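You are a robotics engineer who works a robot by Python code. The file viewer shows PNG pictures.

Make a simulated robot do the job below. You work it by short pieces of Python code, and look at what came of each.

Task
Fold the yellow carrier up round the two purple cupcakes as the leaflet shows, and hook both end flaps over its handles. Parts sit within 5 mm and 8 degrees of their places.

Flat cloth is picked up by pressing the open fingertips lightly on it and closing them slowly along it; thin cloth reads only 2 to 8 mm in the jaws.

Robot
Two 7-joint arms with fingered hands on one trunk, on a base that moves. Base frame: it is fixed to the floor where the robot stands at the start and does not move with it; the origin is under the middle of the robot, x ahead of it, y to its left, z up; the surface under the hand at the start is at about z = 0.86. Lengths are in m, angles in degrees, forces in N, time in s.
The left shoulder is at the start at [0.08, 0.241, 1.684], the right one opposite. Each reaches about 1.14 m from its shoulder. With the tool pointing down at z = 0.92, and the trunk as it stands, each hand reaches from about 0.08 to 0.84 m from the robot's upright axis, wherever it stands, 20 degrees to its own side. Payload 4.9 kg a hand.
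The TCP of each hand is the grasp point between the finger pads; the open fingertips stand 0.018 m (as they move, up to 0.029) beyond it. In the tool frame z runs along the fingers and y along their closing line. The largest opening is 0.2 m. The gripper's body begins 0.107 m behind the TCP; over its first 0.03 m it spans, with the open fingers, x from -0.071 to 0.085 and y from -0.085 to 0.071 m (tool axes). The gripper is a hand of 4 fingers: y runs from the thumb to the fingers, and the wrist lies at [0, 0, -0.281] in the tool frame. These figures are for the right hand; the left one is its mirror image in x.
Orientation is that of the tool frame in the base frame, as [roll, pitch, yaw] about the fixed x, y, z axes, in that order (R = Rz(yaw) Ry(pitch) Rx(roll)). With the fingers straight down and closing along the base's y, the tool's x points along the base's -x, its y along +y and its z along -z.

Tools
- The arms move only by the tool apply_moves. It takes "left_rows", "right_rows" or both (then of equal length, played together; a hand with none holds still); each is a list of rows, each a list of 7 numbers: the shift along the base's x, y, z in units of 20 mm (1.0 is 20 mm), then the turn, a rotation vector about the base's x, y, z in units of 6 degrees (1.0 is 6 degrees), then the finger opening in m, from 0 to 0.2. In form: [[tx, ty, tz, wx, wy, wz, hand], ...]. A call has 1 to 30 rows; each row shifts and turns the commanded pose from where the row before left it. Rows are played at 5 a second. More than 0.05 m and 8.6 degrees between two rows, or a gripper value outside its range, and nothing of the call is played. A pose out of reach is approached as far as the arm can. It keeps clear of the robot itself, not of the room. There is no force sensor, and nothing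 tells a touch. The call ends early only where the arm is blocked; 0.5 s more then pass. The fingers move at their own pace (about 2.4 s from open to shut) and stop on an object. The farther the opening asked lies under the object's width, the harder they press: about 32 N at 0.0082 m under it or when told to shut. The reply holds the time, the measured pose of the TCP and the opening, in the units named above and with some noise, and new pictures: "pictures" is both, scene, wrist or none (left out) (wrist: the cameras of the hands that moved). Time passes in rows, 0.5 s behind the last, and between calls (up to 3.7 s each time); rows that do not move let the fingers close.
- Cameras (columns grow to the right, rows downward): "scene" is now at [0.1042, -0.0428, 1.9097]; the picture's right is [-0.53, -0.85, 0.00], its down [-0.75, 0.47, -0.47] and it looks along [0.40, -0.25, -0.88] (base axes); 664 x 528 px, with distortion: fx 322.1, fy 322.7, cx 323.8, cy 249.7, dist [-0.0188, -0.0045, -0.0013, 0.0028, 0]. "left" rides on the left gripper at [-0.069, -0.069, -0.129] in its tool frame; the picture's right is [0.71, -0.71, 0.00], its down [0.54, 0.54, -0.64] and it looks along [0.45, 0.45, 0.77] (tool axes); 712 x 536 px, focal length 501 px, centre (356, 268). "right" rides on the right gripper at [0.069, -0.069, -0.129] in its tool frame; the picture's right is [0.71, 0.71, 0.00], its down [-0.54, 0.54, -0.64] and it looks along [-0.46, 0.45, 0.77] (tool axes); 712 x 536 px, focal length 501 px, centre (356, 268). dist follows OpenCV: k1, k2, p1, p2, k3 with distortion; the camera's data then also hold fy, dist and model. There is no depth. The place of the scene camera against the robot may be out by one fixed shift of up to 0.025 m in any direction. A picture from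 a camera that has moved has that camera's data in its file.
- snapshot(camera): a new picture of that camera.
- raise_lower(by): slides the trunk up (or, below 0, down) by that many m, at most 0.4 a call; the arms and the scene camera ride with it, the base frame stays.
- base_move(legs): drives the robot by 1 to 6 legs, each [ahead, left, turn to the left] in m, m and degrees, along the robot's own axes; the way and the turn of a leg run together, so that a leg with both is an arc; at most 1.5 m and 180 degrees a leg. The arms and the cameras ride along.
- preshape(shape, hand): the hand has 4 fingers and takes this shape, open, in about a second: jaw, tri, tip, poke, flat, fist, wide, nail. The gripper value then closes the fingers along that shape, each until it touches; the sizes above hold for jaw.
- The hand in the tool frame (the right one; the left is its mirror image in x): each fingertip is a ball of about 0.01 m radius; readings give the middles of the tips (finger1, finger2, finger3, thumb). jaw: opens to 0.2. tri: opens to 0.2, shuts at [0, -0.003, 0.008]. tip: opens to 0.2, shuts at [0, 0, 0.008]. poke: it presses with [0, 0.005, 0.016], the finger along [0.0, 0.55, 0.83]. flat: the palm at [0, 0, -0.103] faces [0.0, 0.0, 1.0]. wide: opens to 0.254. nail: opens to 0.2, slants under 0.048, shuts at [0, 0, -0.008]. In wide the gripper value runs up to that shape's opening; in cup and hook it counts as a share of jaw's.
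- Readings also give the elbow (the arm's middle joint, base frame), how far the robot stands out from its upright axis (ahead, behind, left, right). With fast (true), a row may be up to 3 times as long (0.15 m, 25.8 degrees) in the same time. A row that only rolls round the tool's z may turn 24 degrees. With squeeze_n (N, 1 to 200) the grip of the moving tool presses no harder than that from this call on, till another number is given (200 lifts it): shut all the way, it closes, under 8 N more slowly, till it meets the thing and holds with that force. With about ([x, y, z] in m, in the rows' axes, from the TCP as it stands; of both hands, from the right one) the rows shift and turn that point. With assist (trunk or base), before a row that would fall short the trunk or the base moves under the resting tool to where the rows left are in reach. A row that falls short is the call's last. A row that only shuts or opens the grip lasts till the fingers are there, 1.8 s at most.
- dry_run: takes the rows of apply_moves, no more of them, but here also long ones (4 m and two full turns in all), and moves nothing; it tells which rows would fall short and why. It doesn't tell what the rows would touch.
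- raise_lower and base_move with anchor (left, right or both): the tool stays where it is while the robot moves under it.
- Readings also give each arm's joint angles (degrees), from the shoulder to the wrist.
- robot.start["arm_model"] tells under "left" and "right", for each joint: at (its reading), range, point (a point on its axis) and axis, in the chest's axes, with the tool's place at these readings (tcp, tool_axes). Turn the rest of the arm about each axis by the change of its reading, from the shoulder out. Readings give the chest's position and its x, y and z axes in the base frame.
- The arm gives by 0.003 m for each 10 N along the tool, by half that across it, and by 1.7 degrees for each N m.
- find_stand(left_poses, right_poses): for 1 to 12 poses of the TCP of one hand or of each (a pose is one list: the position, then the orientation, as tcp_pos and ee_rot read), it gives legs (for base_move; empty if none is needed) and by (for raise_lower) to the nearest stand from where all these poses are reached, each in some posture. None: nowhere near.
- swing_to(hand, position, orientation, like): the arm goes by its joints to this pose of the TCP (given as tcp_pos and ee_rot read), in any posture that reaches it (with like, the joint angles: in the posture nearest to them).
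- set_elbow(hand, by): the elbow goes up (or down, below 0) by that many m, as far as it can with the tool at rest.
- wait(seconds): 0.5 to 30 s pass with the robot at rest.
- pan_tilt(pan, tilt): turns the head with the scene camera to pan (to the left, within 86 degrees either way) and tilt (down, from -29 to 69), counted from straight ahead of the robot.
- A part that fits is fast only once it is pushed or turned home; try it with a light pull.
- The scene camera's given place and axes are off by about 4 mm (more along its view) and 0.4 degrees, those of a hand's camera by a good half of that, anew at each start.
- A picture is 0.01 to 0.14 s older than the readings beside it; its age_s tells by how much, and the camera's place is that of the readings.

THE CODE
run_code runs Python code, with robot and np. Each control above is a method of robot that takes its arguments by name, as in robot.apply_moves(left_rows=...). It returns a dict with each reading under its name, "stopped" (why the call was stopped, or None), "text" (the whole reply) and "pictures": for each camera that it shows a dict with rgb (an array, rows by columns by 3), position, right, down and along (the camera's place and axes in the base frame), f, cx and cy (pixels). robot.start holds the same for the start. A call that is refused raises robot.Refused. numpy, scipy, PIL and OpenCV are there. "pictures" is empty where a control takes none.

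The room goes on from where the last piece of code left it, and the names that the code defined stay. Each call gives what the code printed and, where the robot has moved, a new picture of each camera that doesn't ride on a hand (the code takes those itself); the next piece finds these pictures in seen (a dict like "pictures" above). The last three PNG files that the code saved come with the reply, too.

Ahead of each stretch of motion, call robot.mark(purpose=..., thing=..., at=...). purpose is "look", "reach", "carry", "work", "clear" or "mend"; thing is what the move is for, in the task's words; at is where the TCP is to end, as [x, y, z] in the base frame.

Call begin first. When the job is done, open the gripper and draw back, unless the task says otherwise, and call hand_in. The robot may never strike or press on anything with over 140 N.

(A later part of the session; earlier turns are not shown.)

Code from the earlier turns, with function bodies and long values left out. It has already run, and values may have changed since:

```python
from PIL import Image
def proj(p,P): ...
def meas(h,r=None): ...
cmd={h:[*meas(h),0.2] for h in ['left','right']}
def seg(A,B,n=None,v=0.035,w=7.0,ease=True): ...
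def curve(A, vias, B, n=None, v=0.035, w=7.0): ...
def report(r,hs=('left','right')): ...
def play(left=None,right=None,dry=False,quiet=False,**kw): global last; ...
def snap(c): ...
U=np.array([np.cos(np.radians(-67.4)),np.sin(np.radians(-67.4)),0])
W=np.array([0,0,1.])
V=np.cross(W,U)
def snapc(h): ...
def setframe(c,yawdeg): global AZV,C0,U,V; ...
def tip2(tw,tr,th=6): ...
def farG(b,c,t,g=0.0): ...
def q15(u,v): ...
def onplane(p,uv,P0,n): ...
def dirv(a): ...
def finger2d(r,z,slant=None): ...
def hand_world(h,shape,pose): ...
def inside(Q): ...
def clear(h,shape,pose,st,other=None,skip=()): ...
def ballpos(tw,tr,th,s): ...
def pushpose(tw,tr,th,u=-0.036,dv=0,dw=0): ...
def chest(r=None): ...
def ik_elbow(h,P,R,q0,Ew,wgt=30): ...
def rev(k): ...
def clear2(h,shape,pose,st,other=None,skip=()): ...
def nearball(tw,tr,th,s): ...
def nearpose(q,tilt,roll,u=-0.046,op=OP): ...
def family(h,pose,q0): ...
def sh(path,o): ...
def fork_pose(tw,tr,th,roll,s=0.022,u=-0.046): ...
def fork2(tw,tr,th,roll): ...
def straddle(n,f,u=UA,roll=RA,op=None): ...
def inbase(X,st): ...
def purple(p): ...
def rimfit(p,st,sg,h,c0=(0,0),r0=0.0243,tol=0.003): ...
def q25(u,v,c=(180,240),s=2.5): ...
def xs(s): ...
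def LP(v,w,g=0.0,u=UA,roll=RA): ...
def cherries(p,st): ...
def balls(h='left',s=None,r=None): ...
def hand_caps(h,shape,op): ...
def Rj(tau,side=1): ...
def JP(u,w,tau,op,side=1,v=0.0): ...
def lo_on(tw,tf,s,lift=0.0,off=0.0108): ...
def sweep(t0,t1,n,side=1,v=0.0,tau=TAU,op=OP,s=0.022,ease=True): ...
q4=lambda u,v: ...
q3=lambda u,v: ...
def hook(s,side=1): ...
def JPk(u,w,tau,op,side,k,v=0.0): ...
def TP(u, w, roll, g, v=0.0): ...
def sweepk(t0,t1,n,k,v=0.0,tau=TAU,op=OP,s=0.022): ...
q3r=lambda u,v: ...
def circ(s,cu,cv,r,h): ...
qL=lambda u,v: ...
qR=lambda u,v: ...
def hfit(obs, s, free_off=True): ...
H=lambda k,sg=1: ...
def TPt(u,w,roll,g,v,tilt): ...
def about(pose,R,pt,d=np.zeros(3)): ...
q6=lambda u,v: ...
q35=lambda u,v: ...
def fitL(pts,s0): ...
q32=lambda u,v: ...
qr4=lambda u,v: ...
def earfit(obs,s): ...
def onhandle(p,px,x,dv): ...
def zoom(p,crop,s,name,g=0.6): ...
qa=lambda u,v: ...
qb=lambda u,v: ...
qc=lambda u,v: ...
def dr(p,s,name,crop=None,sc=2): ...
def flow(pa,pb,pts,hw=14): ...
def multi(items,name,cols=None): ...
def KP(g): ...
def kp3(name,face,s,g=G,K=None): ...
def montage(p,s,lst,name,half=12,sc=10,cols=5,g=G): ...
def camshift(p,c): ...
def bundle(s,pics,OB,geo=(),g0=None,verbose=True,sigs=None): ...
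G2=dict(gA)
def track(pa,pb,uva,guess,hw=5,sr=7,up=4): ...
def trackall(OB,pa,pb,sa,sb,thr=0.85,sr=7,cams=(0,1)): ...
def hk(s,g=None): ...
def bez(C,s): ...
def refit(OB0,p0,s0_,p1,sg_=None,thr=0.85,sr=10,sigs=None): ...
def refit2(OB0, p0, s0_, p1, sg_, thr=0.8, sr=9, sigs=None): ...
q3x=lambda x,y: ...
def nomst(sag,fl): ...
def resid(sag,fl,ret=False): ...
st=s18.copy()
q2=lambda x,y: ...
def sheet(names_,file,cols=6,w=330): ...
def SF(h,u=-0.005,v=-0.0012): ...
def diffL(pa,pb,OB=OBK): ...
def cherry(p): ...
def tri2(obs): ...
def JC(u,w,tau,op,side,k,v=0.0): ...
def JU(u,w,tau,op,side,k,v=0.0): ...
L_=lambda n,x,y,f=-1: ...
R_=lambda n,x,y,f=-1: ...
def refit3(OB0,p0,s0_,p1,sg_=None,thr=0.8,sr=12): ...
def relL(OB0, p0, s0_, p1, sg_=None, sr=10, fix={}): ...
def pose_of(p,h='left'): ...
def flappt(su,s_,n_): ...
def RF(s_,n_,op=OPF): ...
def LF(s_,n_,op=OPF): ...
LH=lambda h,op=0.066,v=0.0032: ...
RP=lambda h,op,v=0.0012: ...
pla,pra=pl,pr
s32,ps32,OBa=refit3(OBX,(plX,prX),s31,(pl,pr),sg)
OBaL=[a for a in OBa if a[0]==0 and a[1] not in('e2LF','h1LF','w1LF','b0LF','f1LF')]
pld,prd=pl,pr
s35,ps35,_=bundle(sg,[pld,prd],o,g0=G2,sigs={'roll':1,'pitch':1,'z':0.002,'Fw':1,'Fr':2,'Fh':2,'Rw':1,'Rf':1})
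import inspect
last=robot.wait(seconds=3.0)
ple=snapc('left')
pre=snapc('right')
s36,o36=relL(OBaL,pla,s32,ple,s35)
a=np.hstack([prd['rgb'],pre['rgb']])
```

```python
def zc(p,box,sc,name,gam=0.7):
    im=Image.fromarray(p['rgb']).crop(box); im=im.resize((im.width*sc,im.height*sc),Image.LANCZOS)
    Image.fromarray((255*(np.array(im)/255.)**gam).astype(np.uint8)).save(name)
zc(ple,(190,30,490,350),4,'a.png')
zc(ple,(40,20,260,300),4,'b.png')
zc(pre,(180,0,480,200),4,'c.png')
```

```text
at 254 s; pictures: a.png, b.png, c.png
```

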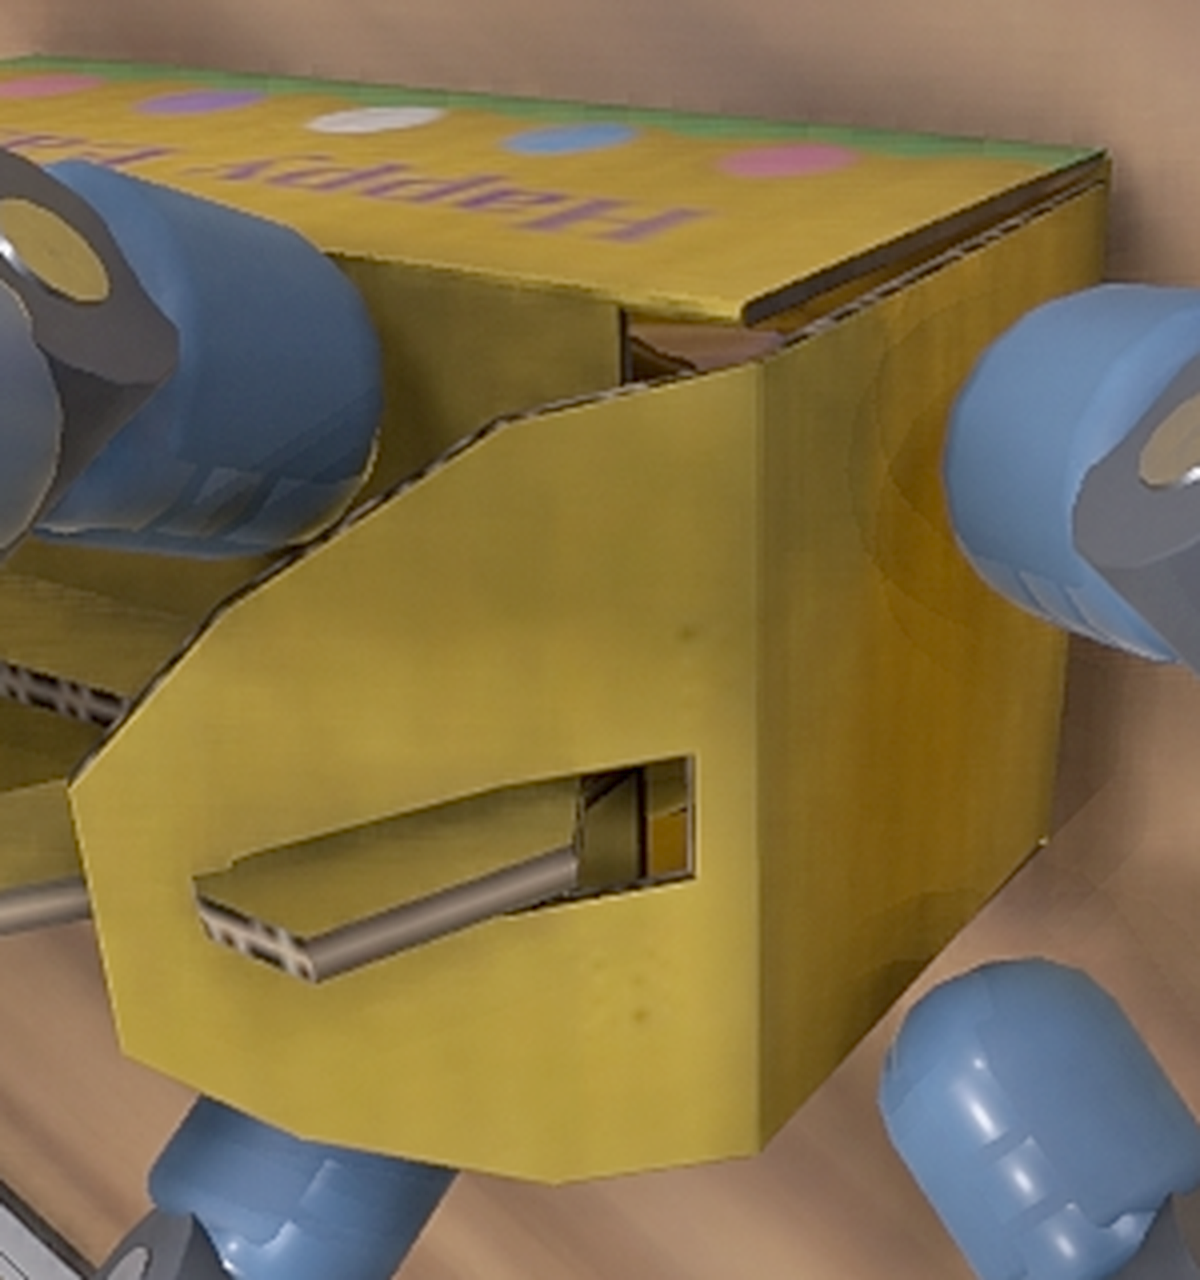

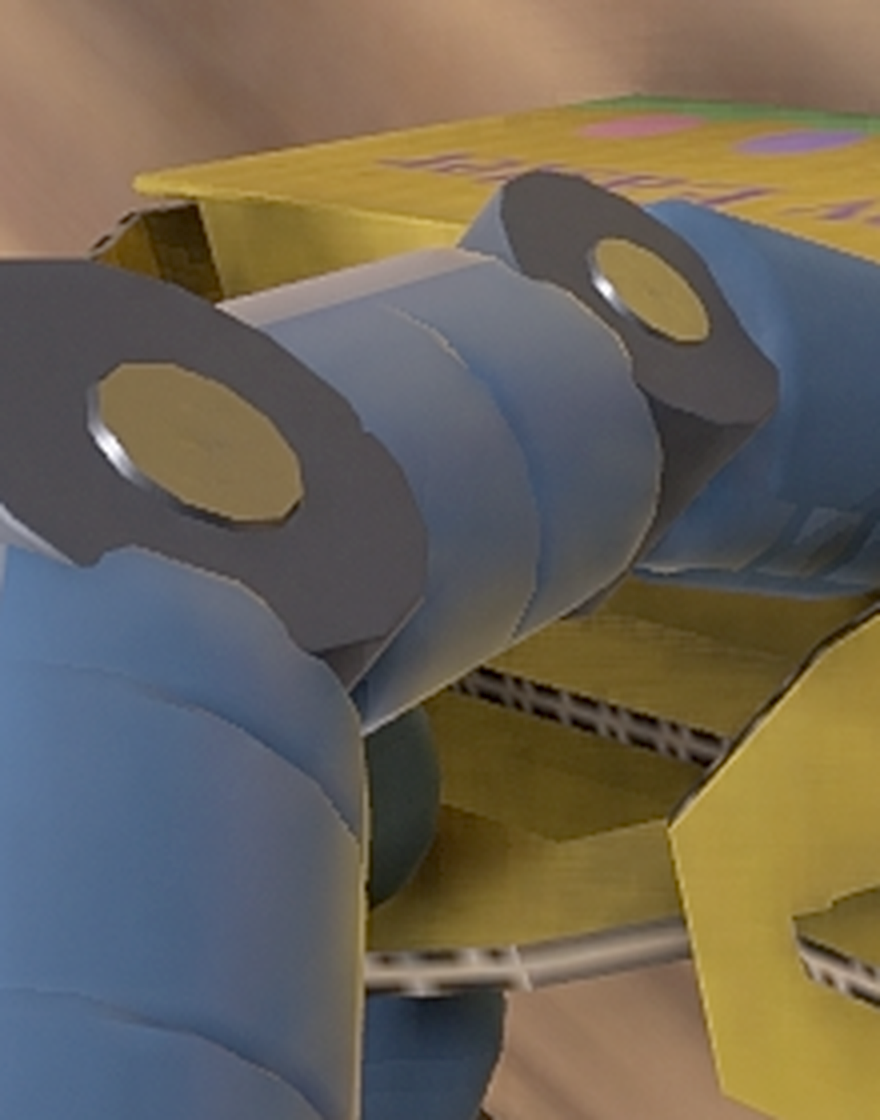

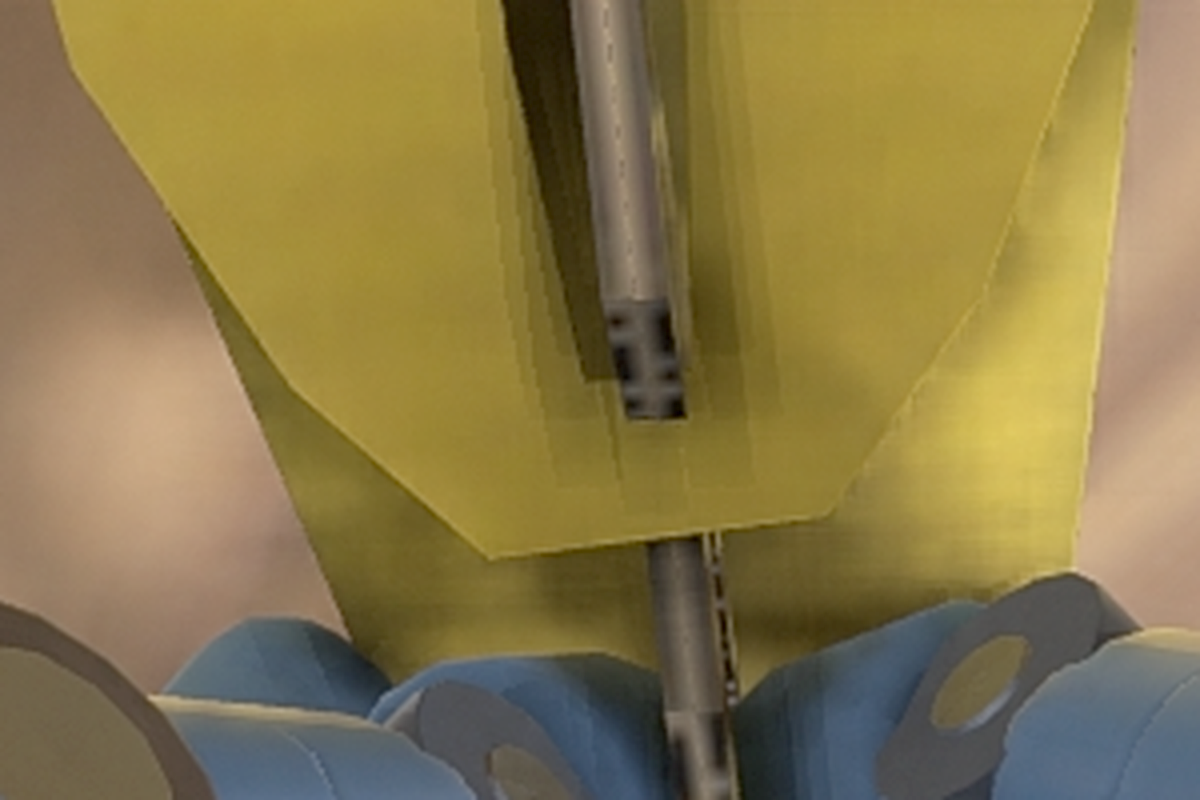

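```python
Q=lambda x,y,c,sc=4:np.array([(x+0.5)/sc-0.5+c[0],(y+0.5)/sc-0.5+c[1]])
A_=(190,30);B_=(40,20);C_=(180,0)
for nm in ['f3RN','f3RF','f2RN','f2RF','e3RN','e3RF']: print(nm,proj(prd,kp3(nm,-1,s35,G2))[0].round(1))
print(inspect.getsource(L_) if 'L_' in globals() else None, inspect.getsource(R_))
OBe=[(0,n,-1,Q(x,y,A_)) for n,x,y in [('w0LN',1106,150),('w1LN',742,312),('r0LN',620,310),('f1LN',505,425),('f2LN',225,612),('f3LN',70,793),('f3LF',121,1048),('f2LF',300,1137),('f1LF',557,1184),('b1LN',760,365),('b1LF',761,1152),('s1LN',694,755),('s1LF',695,878),('e1LN',578,848),('e2LN',312,942),('e3LN',193,880),('b0LF',1042,843),('w0RN',35,55)]]
OBe+=[(0,n,-1,Q(x,y,B_)) for n,x,y in [('w1RN',135,182),('r0RN',197,203),('h1LN',520,950)]]
OBe+=[(1,n,-1,Q(x,y,C_)) for n,x,y in [('f3RF',490,558),('f3RN',830,516),('f2RF',290,385),('f2RN',980,305),('f1RF',72,70),('s3RF',585,380),('e3RF',626,418),('e3RN',686,417),('e2RF',604,300),('e2RN',668,298),('h1RF',668,712),('h1RN',724,710)]]
s36,pe_,_=bundle(s35,[ple,pre],OBe,g0=G2,sigs={'roll':10,'pitch':5,'z':0.01,'yaw':6})
hk(s36)
print(balls('right',s36)); print(balls('left',s36))
dr(pe_[0],s36,'a.png',crop=(0,0,560,400)); dr(pe_[1],s36,'b.png',crop=(160,0,560,300),sc=3)
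```

```text
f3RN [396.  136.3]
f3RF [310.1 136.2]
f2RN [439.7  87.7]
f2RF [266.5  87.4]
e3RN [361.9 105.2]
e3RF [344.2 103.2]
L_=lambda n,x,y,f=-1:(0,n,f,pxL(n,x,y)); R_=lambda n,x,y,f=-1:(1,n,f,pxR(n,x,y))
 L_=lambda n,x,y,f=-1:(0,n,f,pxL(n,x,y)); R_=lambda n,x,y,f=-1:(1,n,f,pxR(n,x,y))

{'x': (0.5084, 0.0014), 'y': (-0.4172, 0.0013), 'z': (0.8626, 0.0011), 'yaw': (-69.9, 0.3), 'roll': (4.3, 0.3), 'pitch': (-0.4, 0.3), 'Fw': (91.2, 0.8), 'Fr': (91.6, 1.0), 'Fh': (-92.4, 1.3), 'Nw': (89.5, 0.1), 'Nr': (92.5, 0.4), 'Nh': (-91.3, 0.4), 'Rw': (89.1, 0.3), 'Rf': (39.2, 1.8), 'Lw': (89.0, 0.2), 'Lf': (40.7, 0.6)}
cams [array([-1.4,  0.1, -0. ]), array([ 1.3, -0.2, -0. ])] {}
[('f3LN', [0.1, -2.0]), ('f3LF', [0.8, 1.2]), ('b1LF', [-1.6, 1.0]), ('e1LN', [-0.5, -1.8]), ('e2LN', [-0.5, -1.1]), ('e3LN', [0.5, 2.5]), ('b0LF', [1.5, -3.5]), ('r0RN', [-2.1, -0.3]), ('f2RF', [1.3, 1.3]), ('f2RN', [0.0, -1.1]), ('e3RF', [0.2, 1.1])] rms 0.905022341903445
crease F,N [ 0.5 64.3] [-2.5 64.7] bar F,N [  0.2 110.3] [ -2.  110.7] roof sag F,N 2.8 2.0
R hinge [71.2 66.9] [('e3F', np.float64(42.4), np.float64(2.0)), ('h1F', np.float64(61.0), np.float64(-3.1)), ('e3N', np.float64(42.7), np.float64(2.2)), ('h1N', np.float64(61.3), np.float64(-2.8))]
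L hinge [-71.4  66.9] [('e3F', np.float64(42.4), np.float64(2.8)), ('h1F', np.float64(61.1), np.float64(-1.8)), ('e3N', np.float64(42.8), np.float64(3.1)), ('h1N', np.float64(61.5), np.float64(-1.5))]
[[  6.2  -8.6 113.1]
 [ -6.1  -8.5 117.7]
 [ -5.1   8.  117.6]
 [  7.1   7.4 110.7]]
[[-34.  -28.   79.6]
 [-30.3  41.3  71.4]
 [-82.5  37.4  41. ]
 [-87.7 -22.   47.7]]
at 254 s; pictures: a.png, b.png
```

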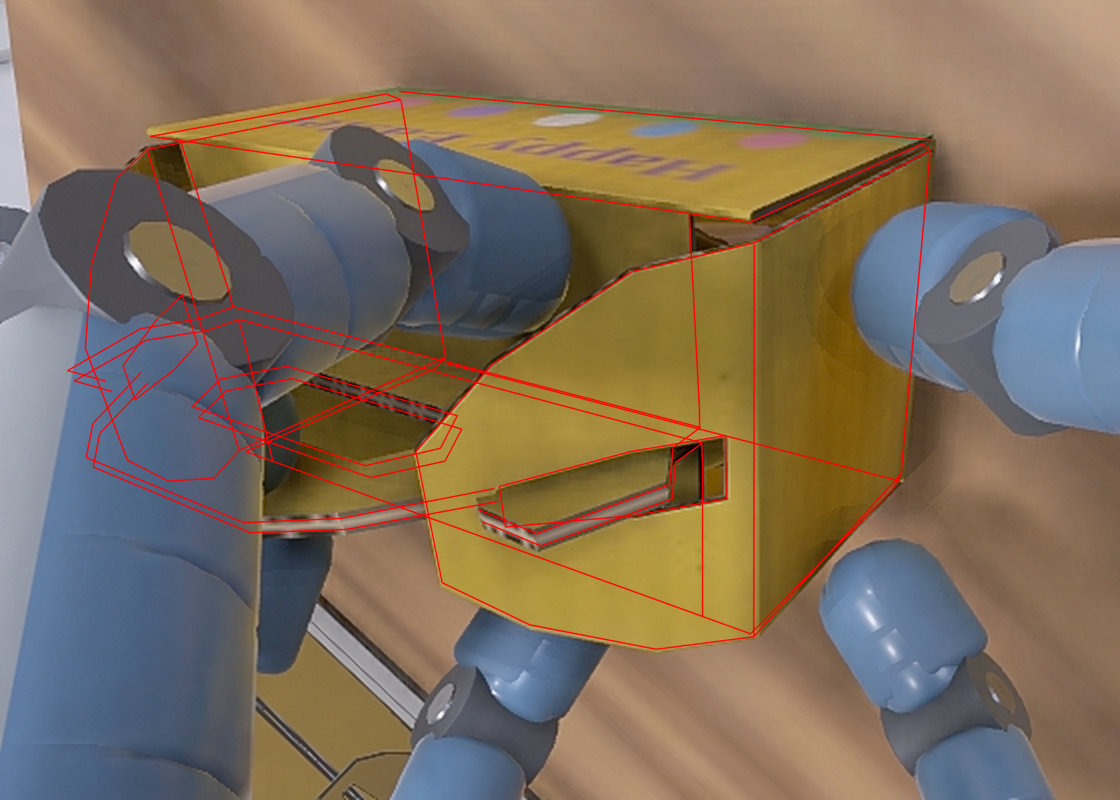

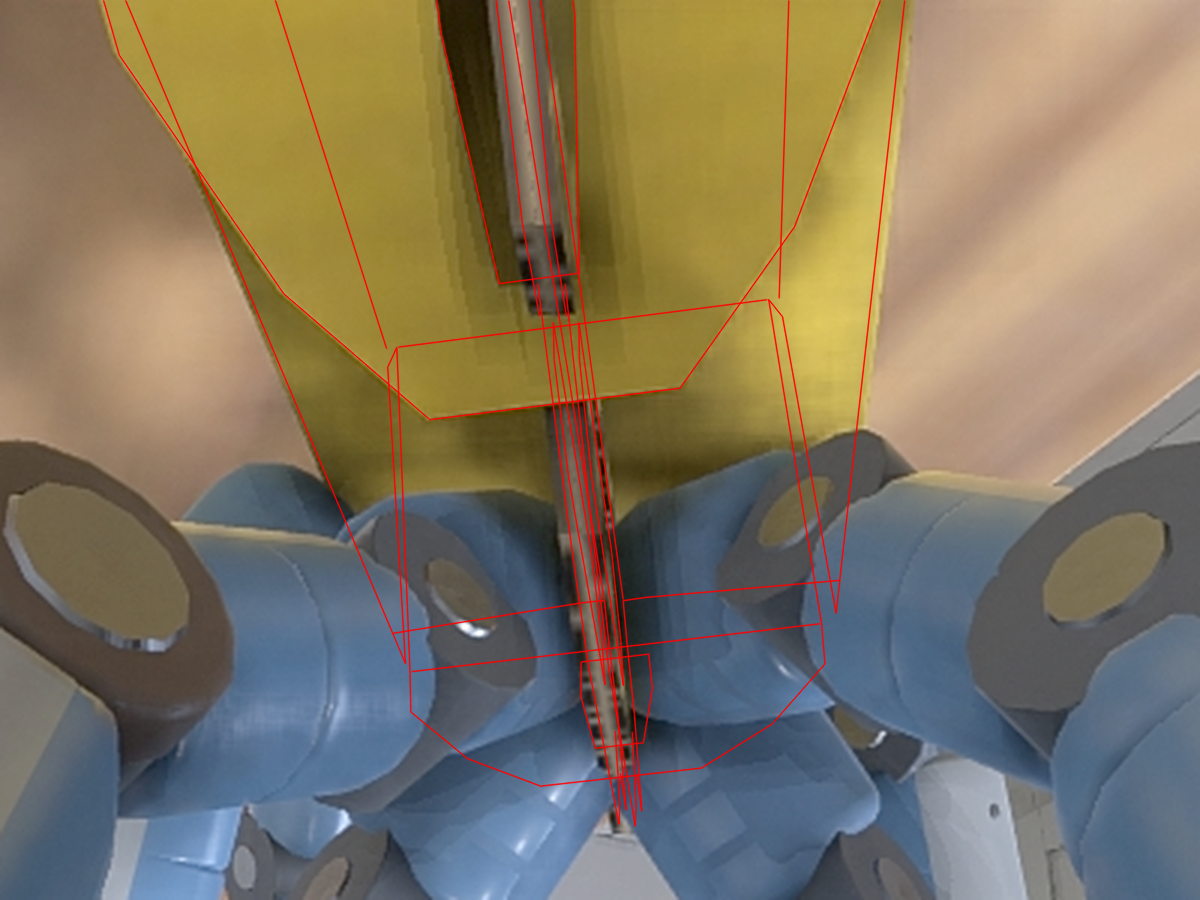

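```python
print(U,V,W, st)
Pr,Rr=meas('right',last); Pl,Rl=meas('left',last)
print('right in box',inbase(Pr[None],s36)*1000,'left in box',inbase(Pl[None],s36)*1000)
```

```text
[ 0.2453 -0.9694  0.    ] [ 0.9694  0.2453 -0.    ] [0. 0. 1.] [   0.5016   -0.4115    0.8601  -78.1614    0.        0.       87.5166   99.0215  -92.472    91.8477   95.3174 -101.1696   87.0545   47.       87.2531   47.    ]
right in box [[  2.468    1.6205 119.9939]] left in box [[-63.5512   8.2063  66.7966]]
at 254 s; pictures: none, as the robot has not moved
```

```python
robot.mark(purpose="clear",thing="yellow carrier: ease off and let it settle flat",at=[0.5095,-0.420,0.9797])
A=tuple(cmd['left']); B=(cmd['left'][0]+np.array([0.001,0.003,0.018]),A[1],A[2])
Ar=tuple(cmd['right']); Br=(np.array([0.5095,-0.420,0.9797]),Ar[1],Ar[2])
play(left=seg(A,B,n=10),right=seg(Ar,Br,n=10))
plf=snapc('left'); prf=snapc('right')
Image.fromarray(np.hstack([plf['rgb'],prf['rgb']])).save('a.png')
zc(prf,(180,0,480,200),4,'c.png')
```

```text
left tcp [ 0.4889 -0.3523  0.9376] err mm [-0.8  1.9  1.2] rot err [-0.   0.1  0.1] grip 0.0656 q [-87.5, -18.9, 59.4, 105.3, 37.7, -74.0, -1.9]
right tcp [ 0.5076 -0.4196  0.9799] err mm [-1.9  0.4  0.2] rot err [0.1 0.2 0.2] grip 0.0122 q [60.9, 22.2, -89.4, 100.5, 47.3, -91.1, -114.3]
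at 256 s; pictures: scene, a.png, c.png
```

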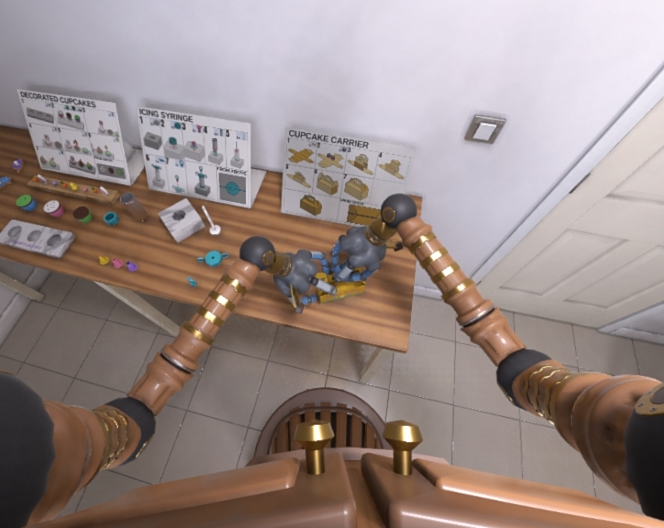

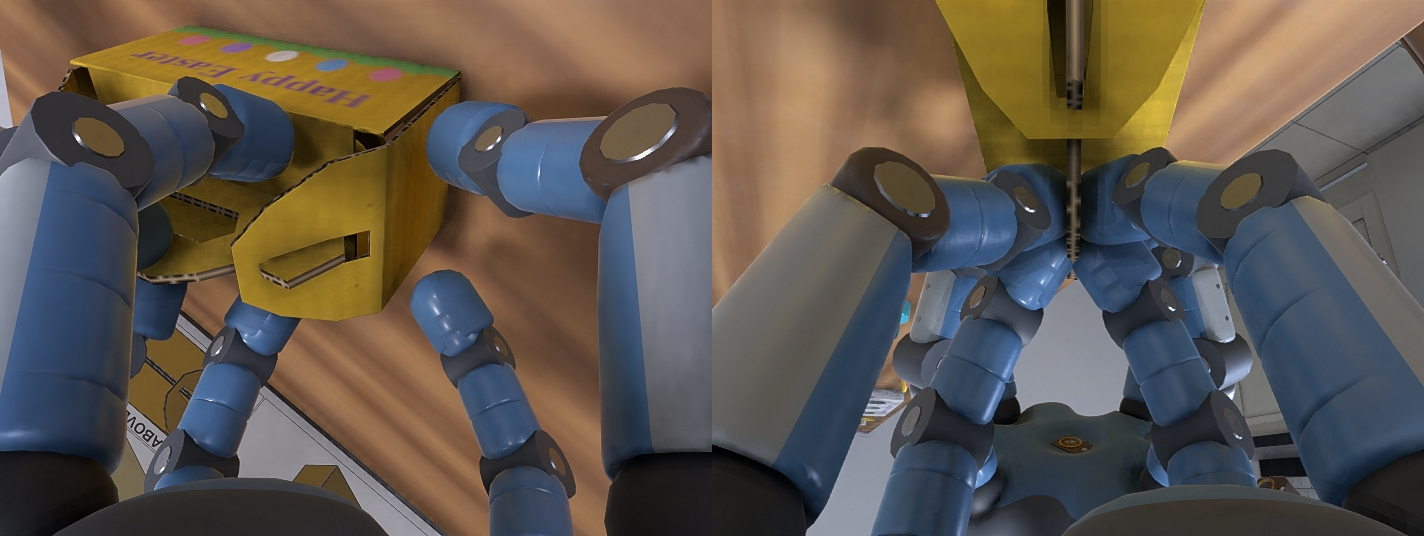

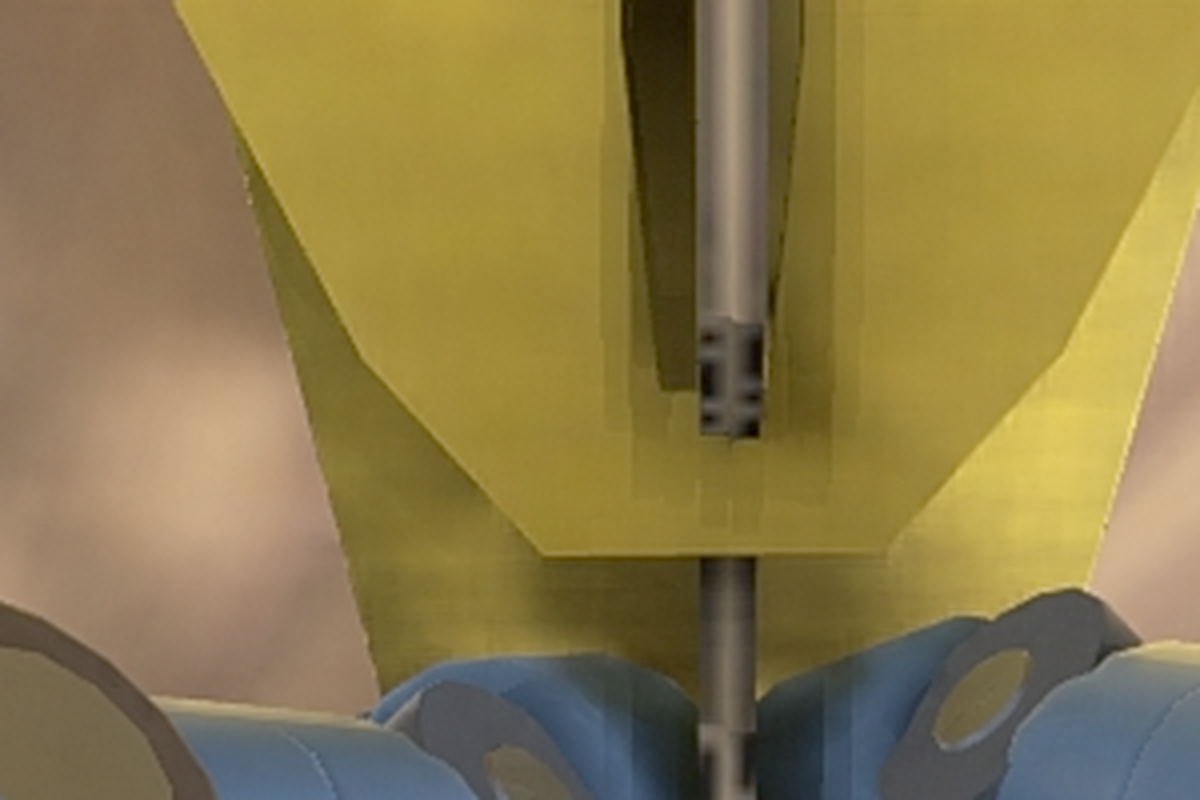

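```python
zc(plf,(190,10,490,330),4,'a.png')
zc(plf,(40,10,260,300),4,'b.png')
```

```text
at 256 s; pictures: a.png, b.png
```

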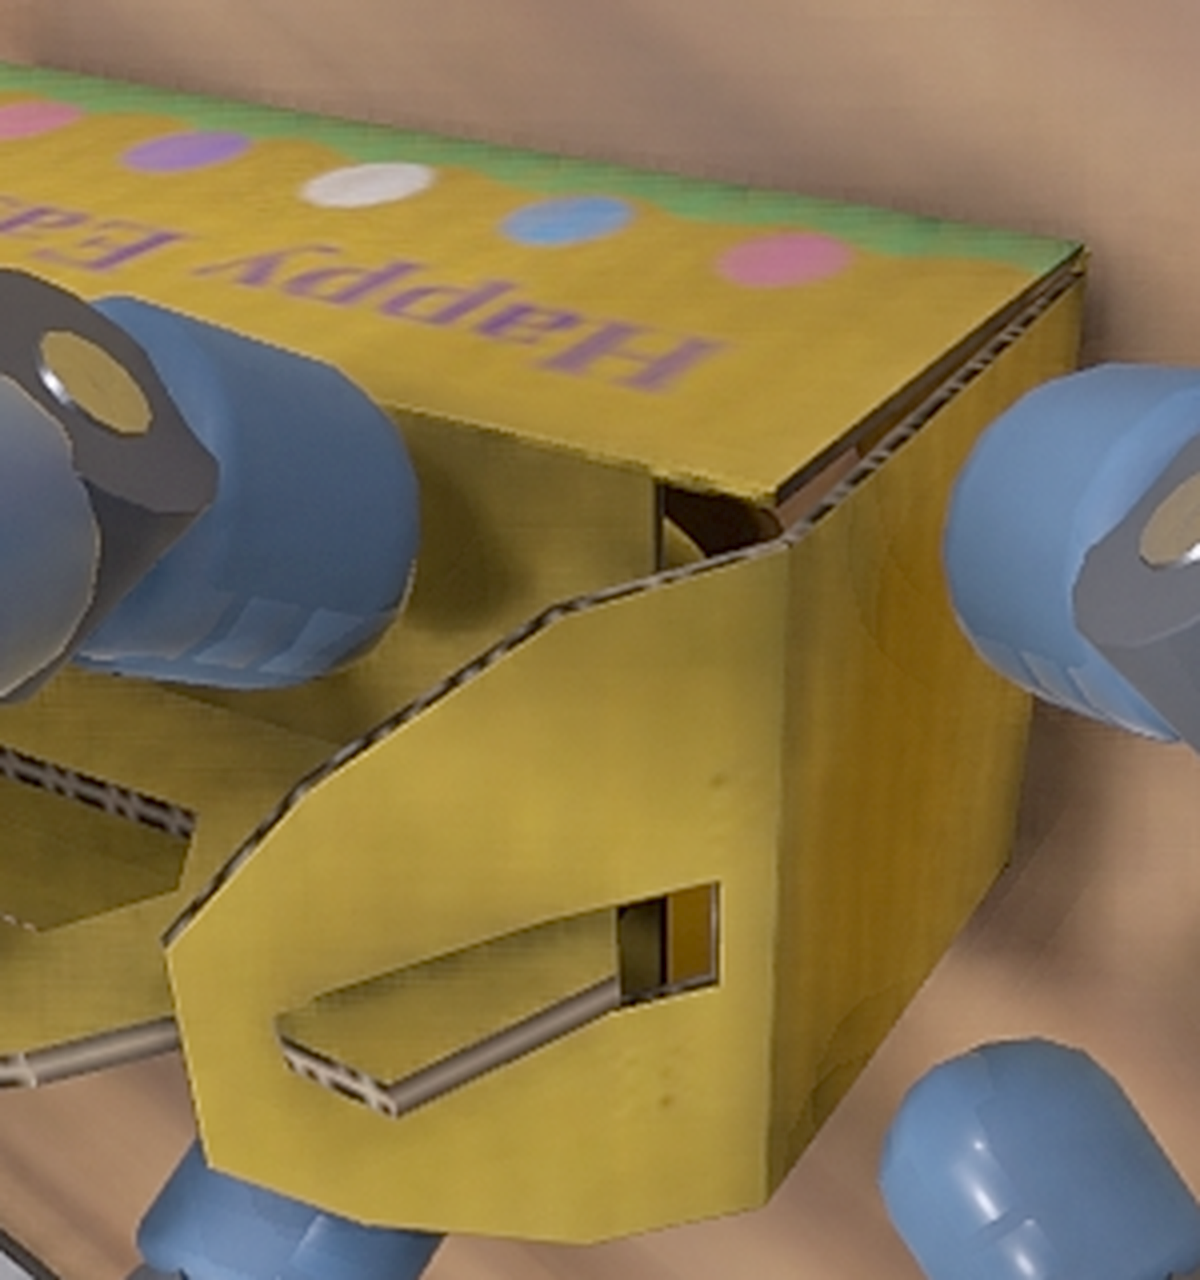

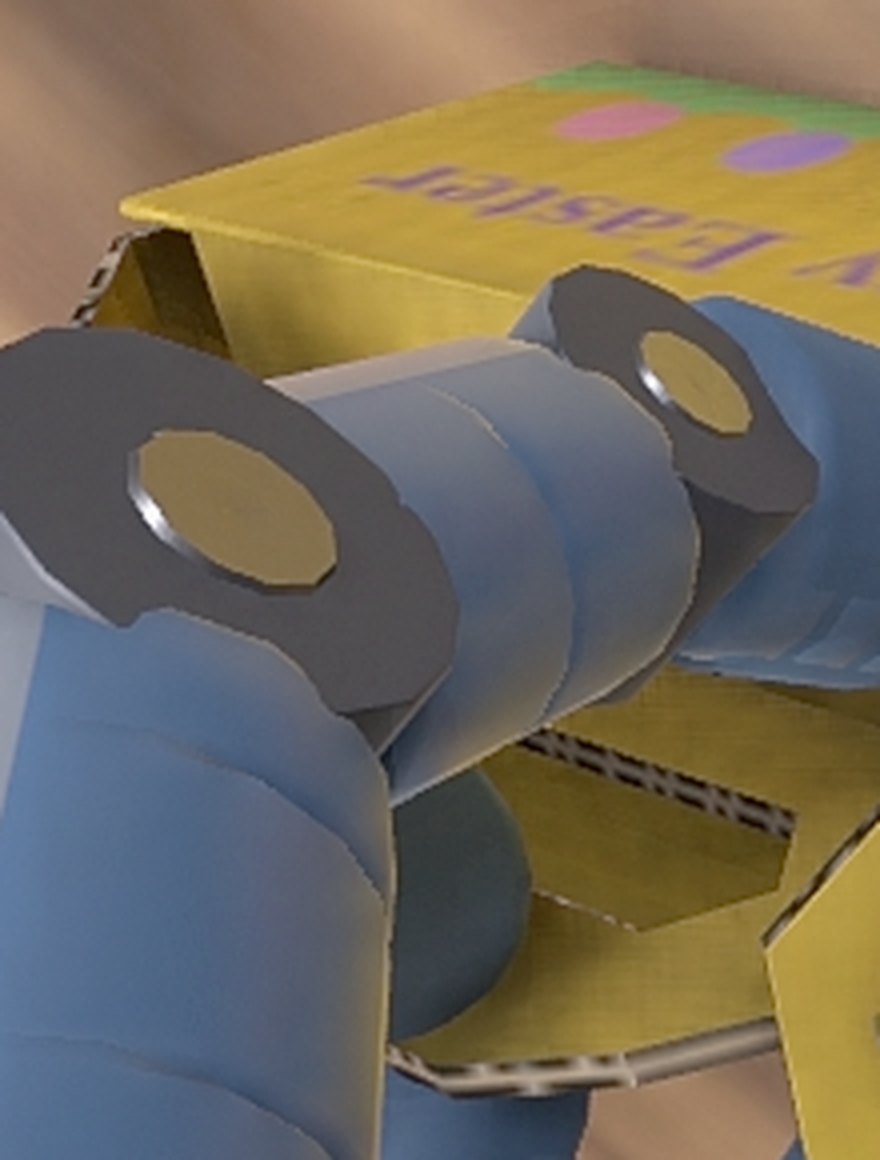

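```python
A_=(190,10);B_=(40,10);C_=(180,0)
OBf=[(0,n,-1,Q(x,y,A_)) for n,x,y in [('w0LN',1082,243),('w1LN',773,495),('r0LN',655,472),('f1LN',562,620),('f2LN',303,800),('f3LN',167,950),('f3LF',209,1166),('f2LF',362,1222),('f1LF',592,1244),('b1LN',790,545),('b1LF',768,1205),('s1LN',719,882),('s1LF',718,984),('e1LN',617,975),('e2LN',390,1083),('e3LN',277,1028)]]
OBf+=[(0,n,-1,Q(x,y,B_)) for n,x,y in [('w1RN',120,206),('r0RN',190,229),('h1LN',630,1053),('w0RN',598,62)]]
OBf+=[(1,n,-1,Q(x,y,C_)) for n,x,y in [('f3RF',542,556),('f3RN',887,556),('f2RF',362,358),('f2RN',1063,352),('s3RF',660,390),('e3RF',700,435),('e3RN',761,437),('e2RF',700,316),('e2RN',765,324),('h1RF',701,724),('h1RN',756,730)]]
s37,pf_,_=bundle(s36,[plf,prf],OBf,g0=G2,sigs={'roll':10,'pitch':5,'z':0.01,'yaw':6})
hk(s37)
print(balls('right',s37)); print(balls('left',s37))
dr(pf_[0],s37,'a.png',crop=(0,0,560,400)); dr(pf_[1],s37,'b.png',crop=(160,0,560,300),sc=3)
```

```text
{'x': (0.5079, 0.0015), 'y': (-0.4169, 0.0014), 'z': (0.8611, 0.0012), 'yaw': (-75.4, 0.2), 'roll': (-0.0, 0.3), 'pitch': (-1.0, 0.3), 'Fw': (91.9, 0.8), 'Fr': (90.9, 1.0), 'Fh': (-93.3, 1.3), 'Nw': (88.9, 0.2), 'Nr': (93.1, 0.4), 'Nh': (-90.6, 0.4), 'Rw': (89.1, 0.4), 'Rf': (37.2, 2.2), 'Lw': (88.9, 0.1), 'Lf': (40.5, 0.4)}
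cams [array([-1.9,  0. , -0.1]), array([ 1.9, -0.1,  0.1])] {}
[('r0LN', [0.3, 1.9]), ('f2LF', [1.1, -0.2]), ('b1LN', [-0.9, 1.2]), ('b1LF', [-1.0, 0.4]), ('e1LN', [0.2, -1.9]), ('r0RN', [-1.6, 0.3]), ('h1LN', [-1.2, 0.2]), ('f2RN', [0.0, 1.1]), ('s3RF', [-0.3, -1.8]), ('e3RN', [0.0, 1.2])] rms 0.6930875440644092
crease F,N [-0.2 64.3] [-3.2 64.7] bar F,N [  0.2 110.2] [ -2.  110.7] roof sag F,N 2.8 2.0
R hinge [71.2 66.9] [('e3F', np.float64(42.4), np.float64(0.4)), ('h1F', np.float64(60.8), np.float64(-5.3)), ('e3N', np.float64(42.8), np.float64(0.7)), ('h1N', np.float64(61.2), np.float64(-5.0))]
L hinge [-71.5  66.9] [('e3F', np.float64(42.5), np.float64(2.6)), ('h1F', np.float64(61.2), np.float64(-2.1)), ('e3N', np.float64(42.8), np.float64(2.8)), ('h1N', np.float64(61.5), np.float64(-1.9))]
[[  9.  -11.3 111.4]
 [ -4.5 -11.2 115.9]
 [ -3.9   6.4 116.9]
 [  8.5   5.9 109.9]]
[[-36.1 -34.4  85.1]
 [-35.9  27.8  85.7]
 [-88.3  28.   55.9]
 [-88.8 -32.   56.5]]
at 256 s; pictures: a.png, b.png
```

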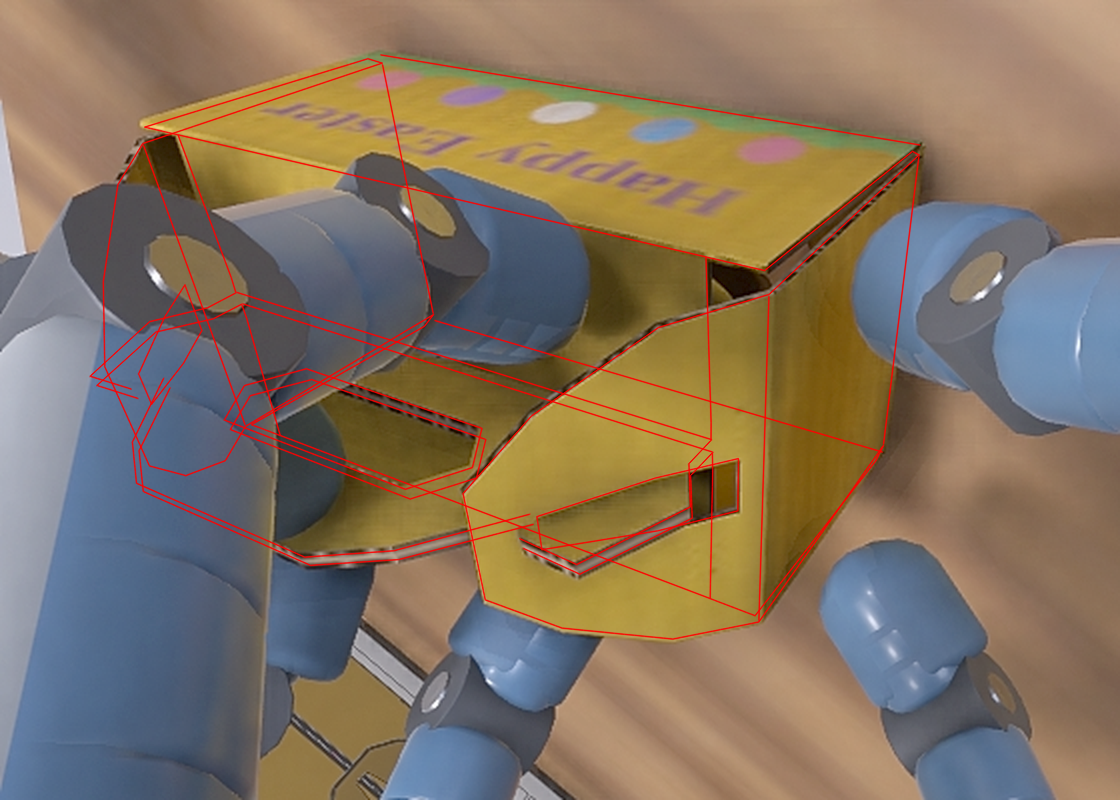

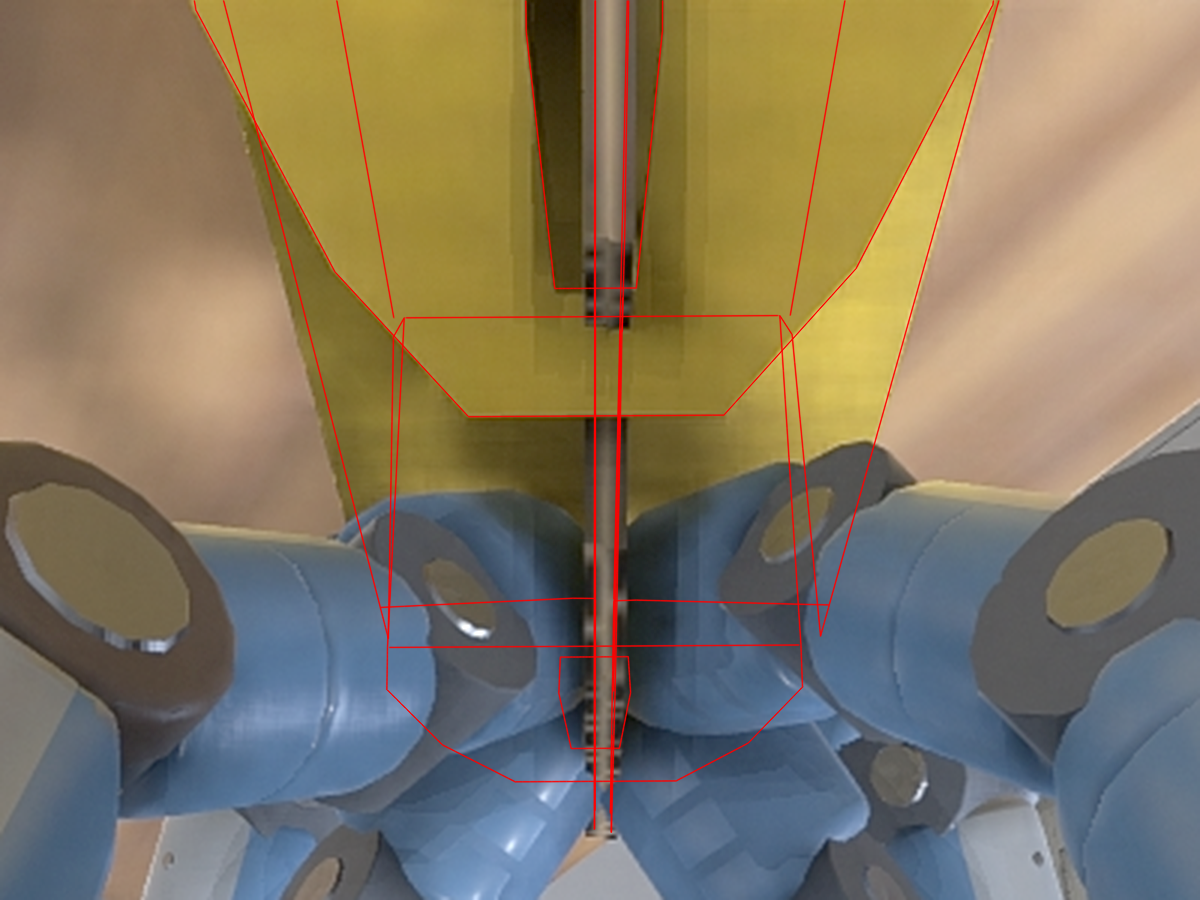

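```python
sflat=s37.copy(); sflat[4:6]=0; sflat[2]=0.8599
setframe((s37[0],s37[1],0.8592),s37[3])
Pl,Rl=meas('left',last); Pr,Rr=meas('right',last)
dl=Pl-cmd['left'][0]; drr=Pr-cmd['right'][0]
Al=tuple(cmd['left']); Ar=tuple(cmd['right'])
# right: settle 1.3 mm, open, lift
R0=(Ar[0]+[0,0,-0.0013],Ar[1],0.0); R1=(R0[0],Ar[1],0.04)
R2=(R0[0]+W*0.07+U*0.035,Ar[1],0.07)
rp=[R0,R0,(R0[0],Ar[1],0.025),R1,R1]+curve(R1,[R1[0]+W*0.04],R2,n=8)
L1=(Al[0]+V*0.003-U*0.004+W*0.004,Al[1],0.09)
L2=(Al[0]+V*0.003-U*0.045+W*0.085,Al[1],0.10)
lp=seg(Al,L1,n=5)+curve(L1,[L1[0]+W*0.04-U*0.008],L2,n=8)
for a,b in zip(lp,rp):
    a=(a[0]+dl,a[1],a[2]); b=(b[0]+drr,b[1],max(b[2],0.003))
    print(clear2('left','jaw',a,sflat,('right','jaw',b)),'|',clear2('right','jaw',b,sflat))
```

```text
{'card': (5, 12, 'Lflap'), 'cup': 33, 'leaf': 238, 'table': (46, 23), 'hand': (18, 11, 21)} | {'card': (-4, 23, 'Fhandle'), 'cup': 48, 'leaf': 223, 'table': (99, 3)}
{'card': (6, 13, 'Lflap'), 'cup': 35, 'leaf': 237, 'table': (46, 23), 'hand': (19, 11, 21)} | {'card': (-4, 23, 'Fhandle'), 'cup': 48, 'leaf': 223, 'table': (99, 3)}
{'card': (8, 13, 'Lflap'), 'cup': 38, 'leaf': 235, 'table': (46, 23), 'hand': (9, 1, 11)} | {'card': (4, 33, 'Fhandle'), 'cup': 44, 'leaf': 212, 'table': (95, 3)}
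{'card': (9, 3, 'Lflap'), 'cup': 41, 'leaf': 234, 'table': (46, 23), 'hand': (3, 1, 11)} | {'card': (9, 32, 'Rflap'), 'cup': 42, 'leaf': 206, 'table': (93, 3)}
{'card': (10, 3, 'Lflap'), 'cup': 43, 'leaf': 233, 'table': (46, 23), 'hand': (3, 1, 11)} | {'card': (9, 32, 'Rflap'), 'cup': 42, 'leaf': 206, 'table': (93, 3)}
{'card': (11, 3, 'Lflap'), 'cup': 50, 'leaf': 237, 'table': (54, 23), 'hand': (3, 1, 11)} | {'card': (10, 33, 'Fhandle'), 'cup': 49, 'leaf': 208, 'table': (100, 3)}
{'card': (14, 3, 'Lflap'), 'cup': 59, 'leaf': 243, 'table': (64, 23), 'hand': (5, 1, 11)} | {'card': (11, 33, 'Fhandle'), 'cup': 57, 'leaf': 211, 'table': (109, 3)}
{'card': (23, 3, 'Lflap'), 'cup': 71, 'leaf': 250, 'table': (76, 23), 'hand': (9, 1, 11)} | {'card': (15, 33, 'Fhandle'), 'cup': 67, 'leaf': 213, 'table': (119, 3)}
{'card': (33, 3, 'Lflap'), 'cup': 83, 'leaf': 258, 'table': (88, 23), 'hand': (16, 1, 11)} | {'card': (22, 33, 'Fhandle'), 'cup': 77, 'leaf': 215, 'table': (129, 3)}
{'card': (44, 3, 'Lflap'), 'cup': 95, 'leaf': 266, 'table': (100, 23), 'hand': (26, 1, 11)} | {'card': (32, 3, 'Nhandle'), 'cup': 88, 'leaf': 216, 'table': (139, 3)}
{'card': (56, 3, 'Lflap'), 'cup': 107, 'leaf': 273, 'table': (110, 23), 'hand': (37, 1, 11)} | {'card': (43, 3, 'Nhandle'), 'cup': 97, 'leaf': 216, 'table': (147, 3)}
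{'card': (66, 3, 'Lflap'), 'cup': 117, 'leaf': 279, 'table': (119, 23), 'hand': (48, 1, 11)} | {'card': (50, 33, 'Rflap'), 'cup': 105, 'leaf': 216, 'table': (154, 3)}
{'card': (73, 3, 'Lflap'), 'cup': 125, 'leaf': 284, 'table': (125, 23), 'hand': (57, 1, 11)} | {'card': (56, 33, 'Rflap'), 'cup': 111, 'leaf': 215, 'table': (158, 3)}
at 256 s; pictures: none, as the robot has not moved
```

```python
R0=(Ar[0]+[0,0,-0.0013],Ar[1],0.0); R1=(R0[0],Ar[1],0.034)
R2=(R0[0]+W*0.075+U*0.045,Ar[1],0.07)
up=curve(R1,[R1[0]+W*0.04+U*0.004],R2,n=8)
up=[(p,R,0.034 if i<3 else 0.034+(i-2)/5*0.036) for i,(p,R,g) in enumerate(up)]
rp=[R0,R0,(R0[0],Ar[1],0.025),R1,R1]+up
L1=(Al[0]+V*0.003-U*0.010+W*0.003,Al[1],0.09)
L2=(Al[0]+V*0.003-U*0.055+W*0.085,Al[1],0.10)
lp=seg(Al,L1,n=5)+curve(L1,[L1[0]+W*0.04-U*0.010],L2,n=8)
ok=True
for i,(a,b) in enumerate(zip(lp,rp)):
    a=(a[0]+dl,a[1],a[2]); b=(b[0]+drr,b[1],max(b[2],0.003))
    cl=clear2('left','jaw',a,sflat,('right','jaw',b)); cr=clear2('right','jaw',b,sflat)
    print(cl['card'],cl['hand'],cr['card'])
    ok&= cl['card'][0]>=3 and cl['hand'][0]>=8
if ok:
    robot.mark(purpose="clear",thing="yellow carrier: let go of the handles and lift both hands off",at=[float(x) for x in R2[0]])
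    play(left=lp,right=rp,squeeze_n=200)
    plg=snapc('left'); prg=snapc('right')
    Image.fromarray(plg['rgb']).save('a.png'); Image.fromarray(prg['rgb']).save('b.png')
```

```text
(4, 12, 'Lflap') (19, 11, 21) (-4, 23, 'Fhandle')
(4, 13, 'Lflap') (21, 11, 21) (-4, 23, 'Fhandle')
(5, 13, 'Lflap') (12, 1, 11) (4, 33, 'Fhandle')
(6, 3, 'Lflap') (10, 1, 11) (7, 33, 'Fhandle')
(6, 3, 'Lflap') (10, 1, 11) (7, 33, 'Fhandle')
(7, 3, 'Lflap') (13, 1, 11) (6, 33, 'Fhandle')
(13, 3, 'Lflap') (18, 1, 11) (7, 33, 'Fhandle')
(22, 3, 'Lflap') (26, 1, 11) (12, 33, 'Fhandle')
(34, 3, 'Lflap') (34, 1, 11) (23, 3, 'Nhandle')
(47, 3, 'Lflap') (45, 1, 11) (35, 3, 'Nhandle')
(59, 3, 'Lflap') (57, 1, 11) (48, 33, 'Rflap')
(69, 3, 'Lflap') (69, 1, 11) (57, 33, 'Rflap')
(77, 3, 'Nhandle') (78, 1, 11) (64, 33, 'Rflap')
left tcp [ 0.4791 -0.2973  1.023 ] err mm [0.4 2.9 1.6] rot err [-0.   0.1  0.1] grip 0.0976 q [-84.0, -24.3, 62.0, 117.9, 43.1, -83.2, 0.9]
right tcp [ 0.5207 -0.463   1.0523] err mm [-0.1  0.5 -1.1] rot err [0.1 0.2 0.2] grip 0.0694 q [61.3, 26.5, -84.5, 107.2, 52.9, -98.6, -111.7]
at 259 s; pictures: scene, a.png, b.png
```

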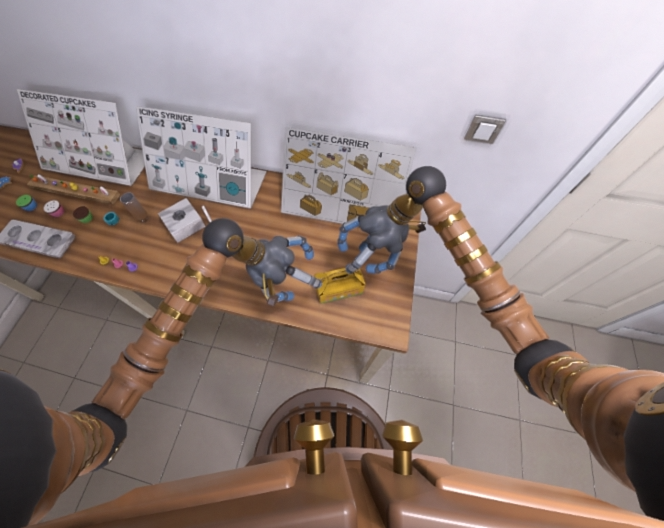

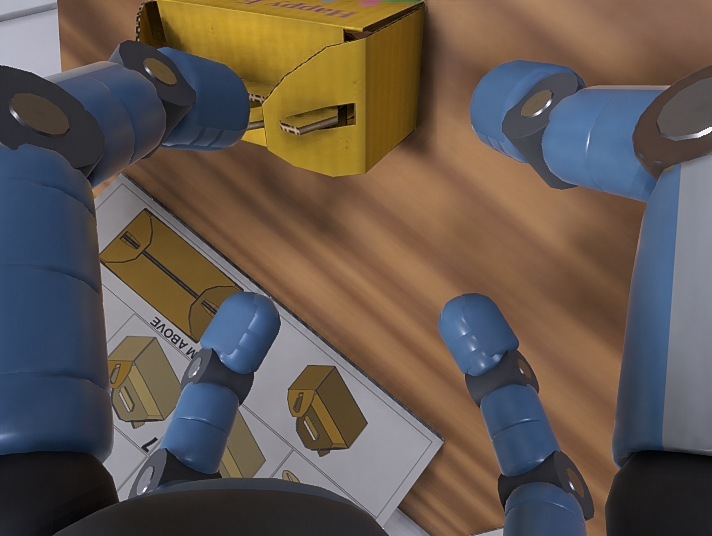

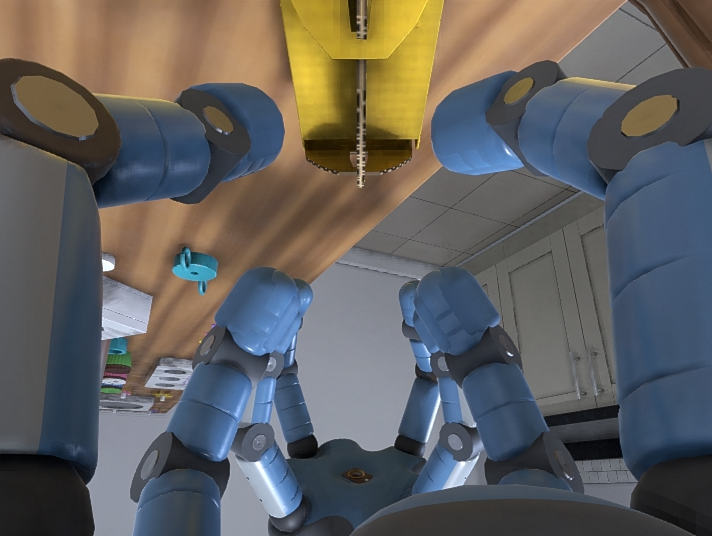

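```python
zc(plg,(130,0,440,190),5,'a.png')
zc(prg,(270,0,450,200),6,'b.png')
sc_=snap('scene'); zc(sc_,(300,250,390,320),12,'c.png',gam=0.8)
```

```text
at 259 s; pictures: a.png, b.png, c.png
```

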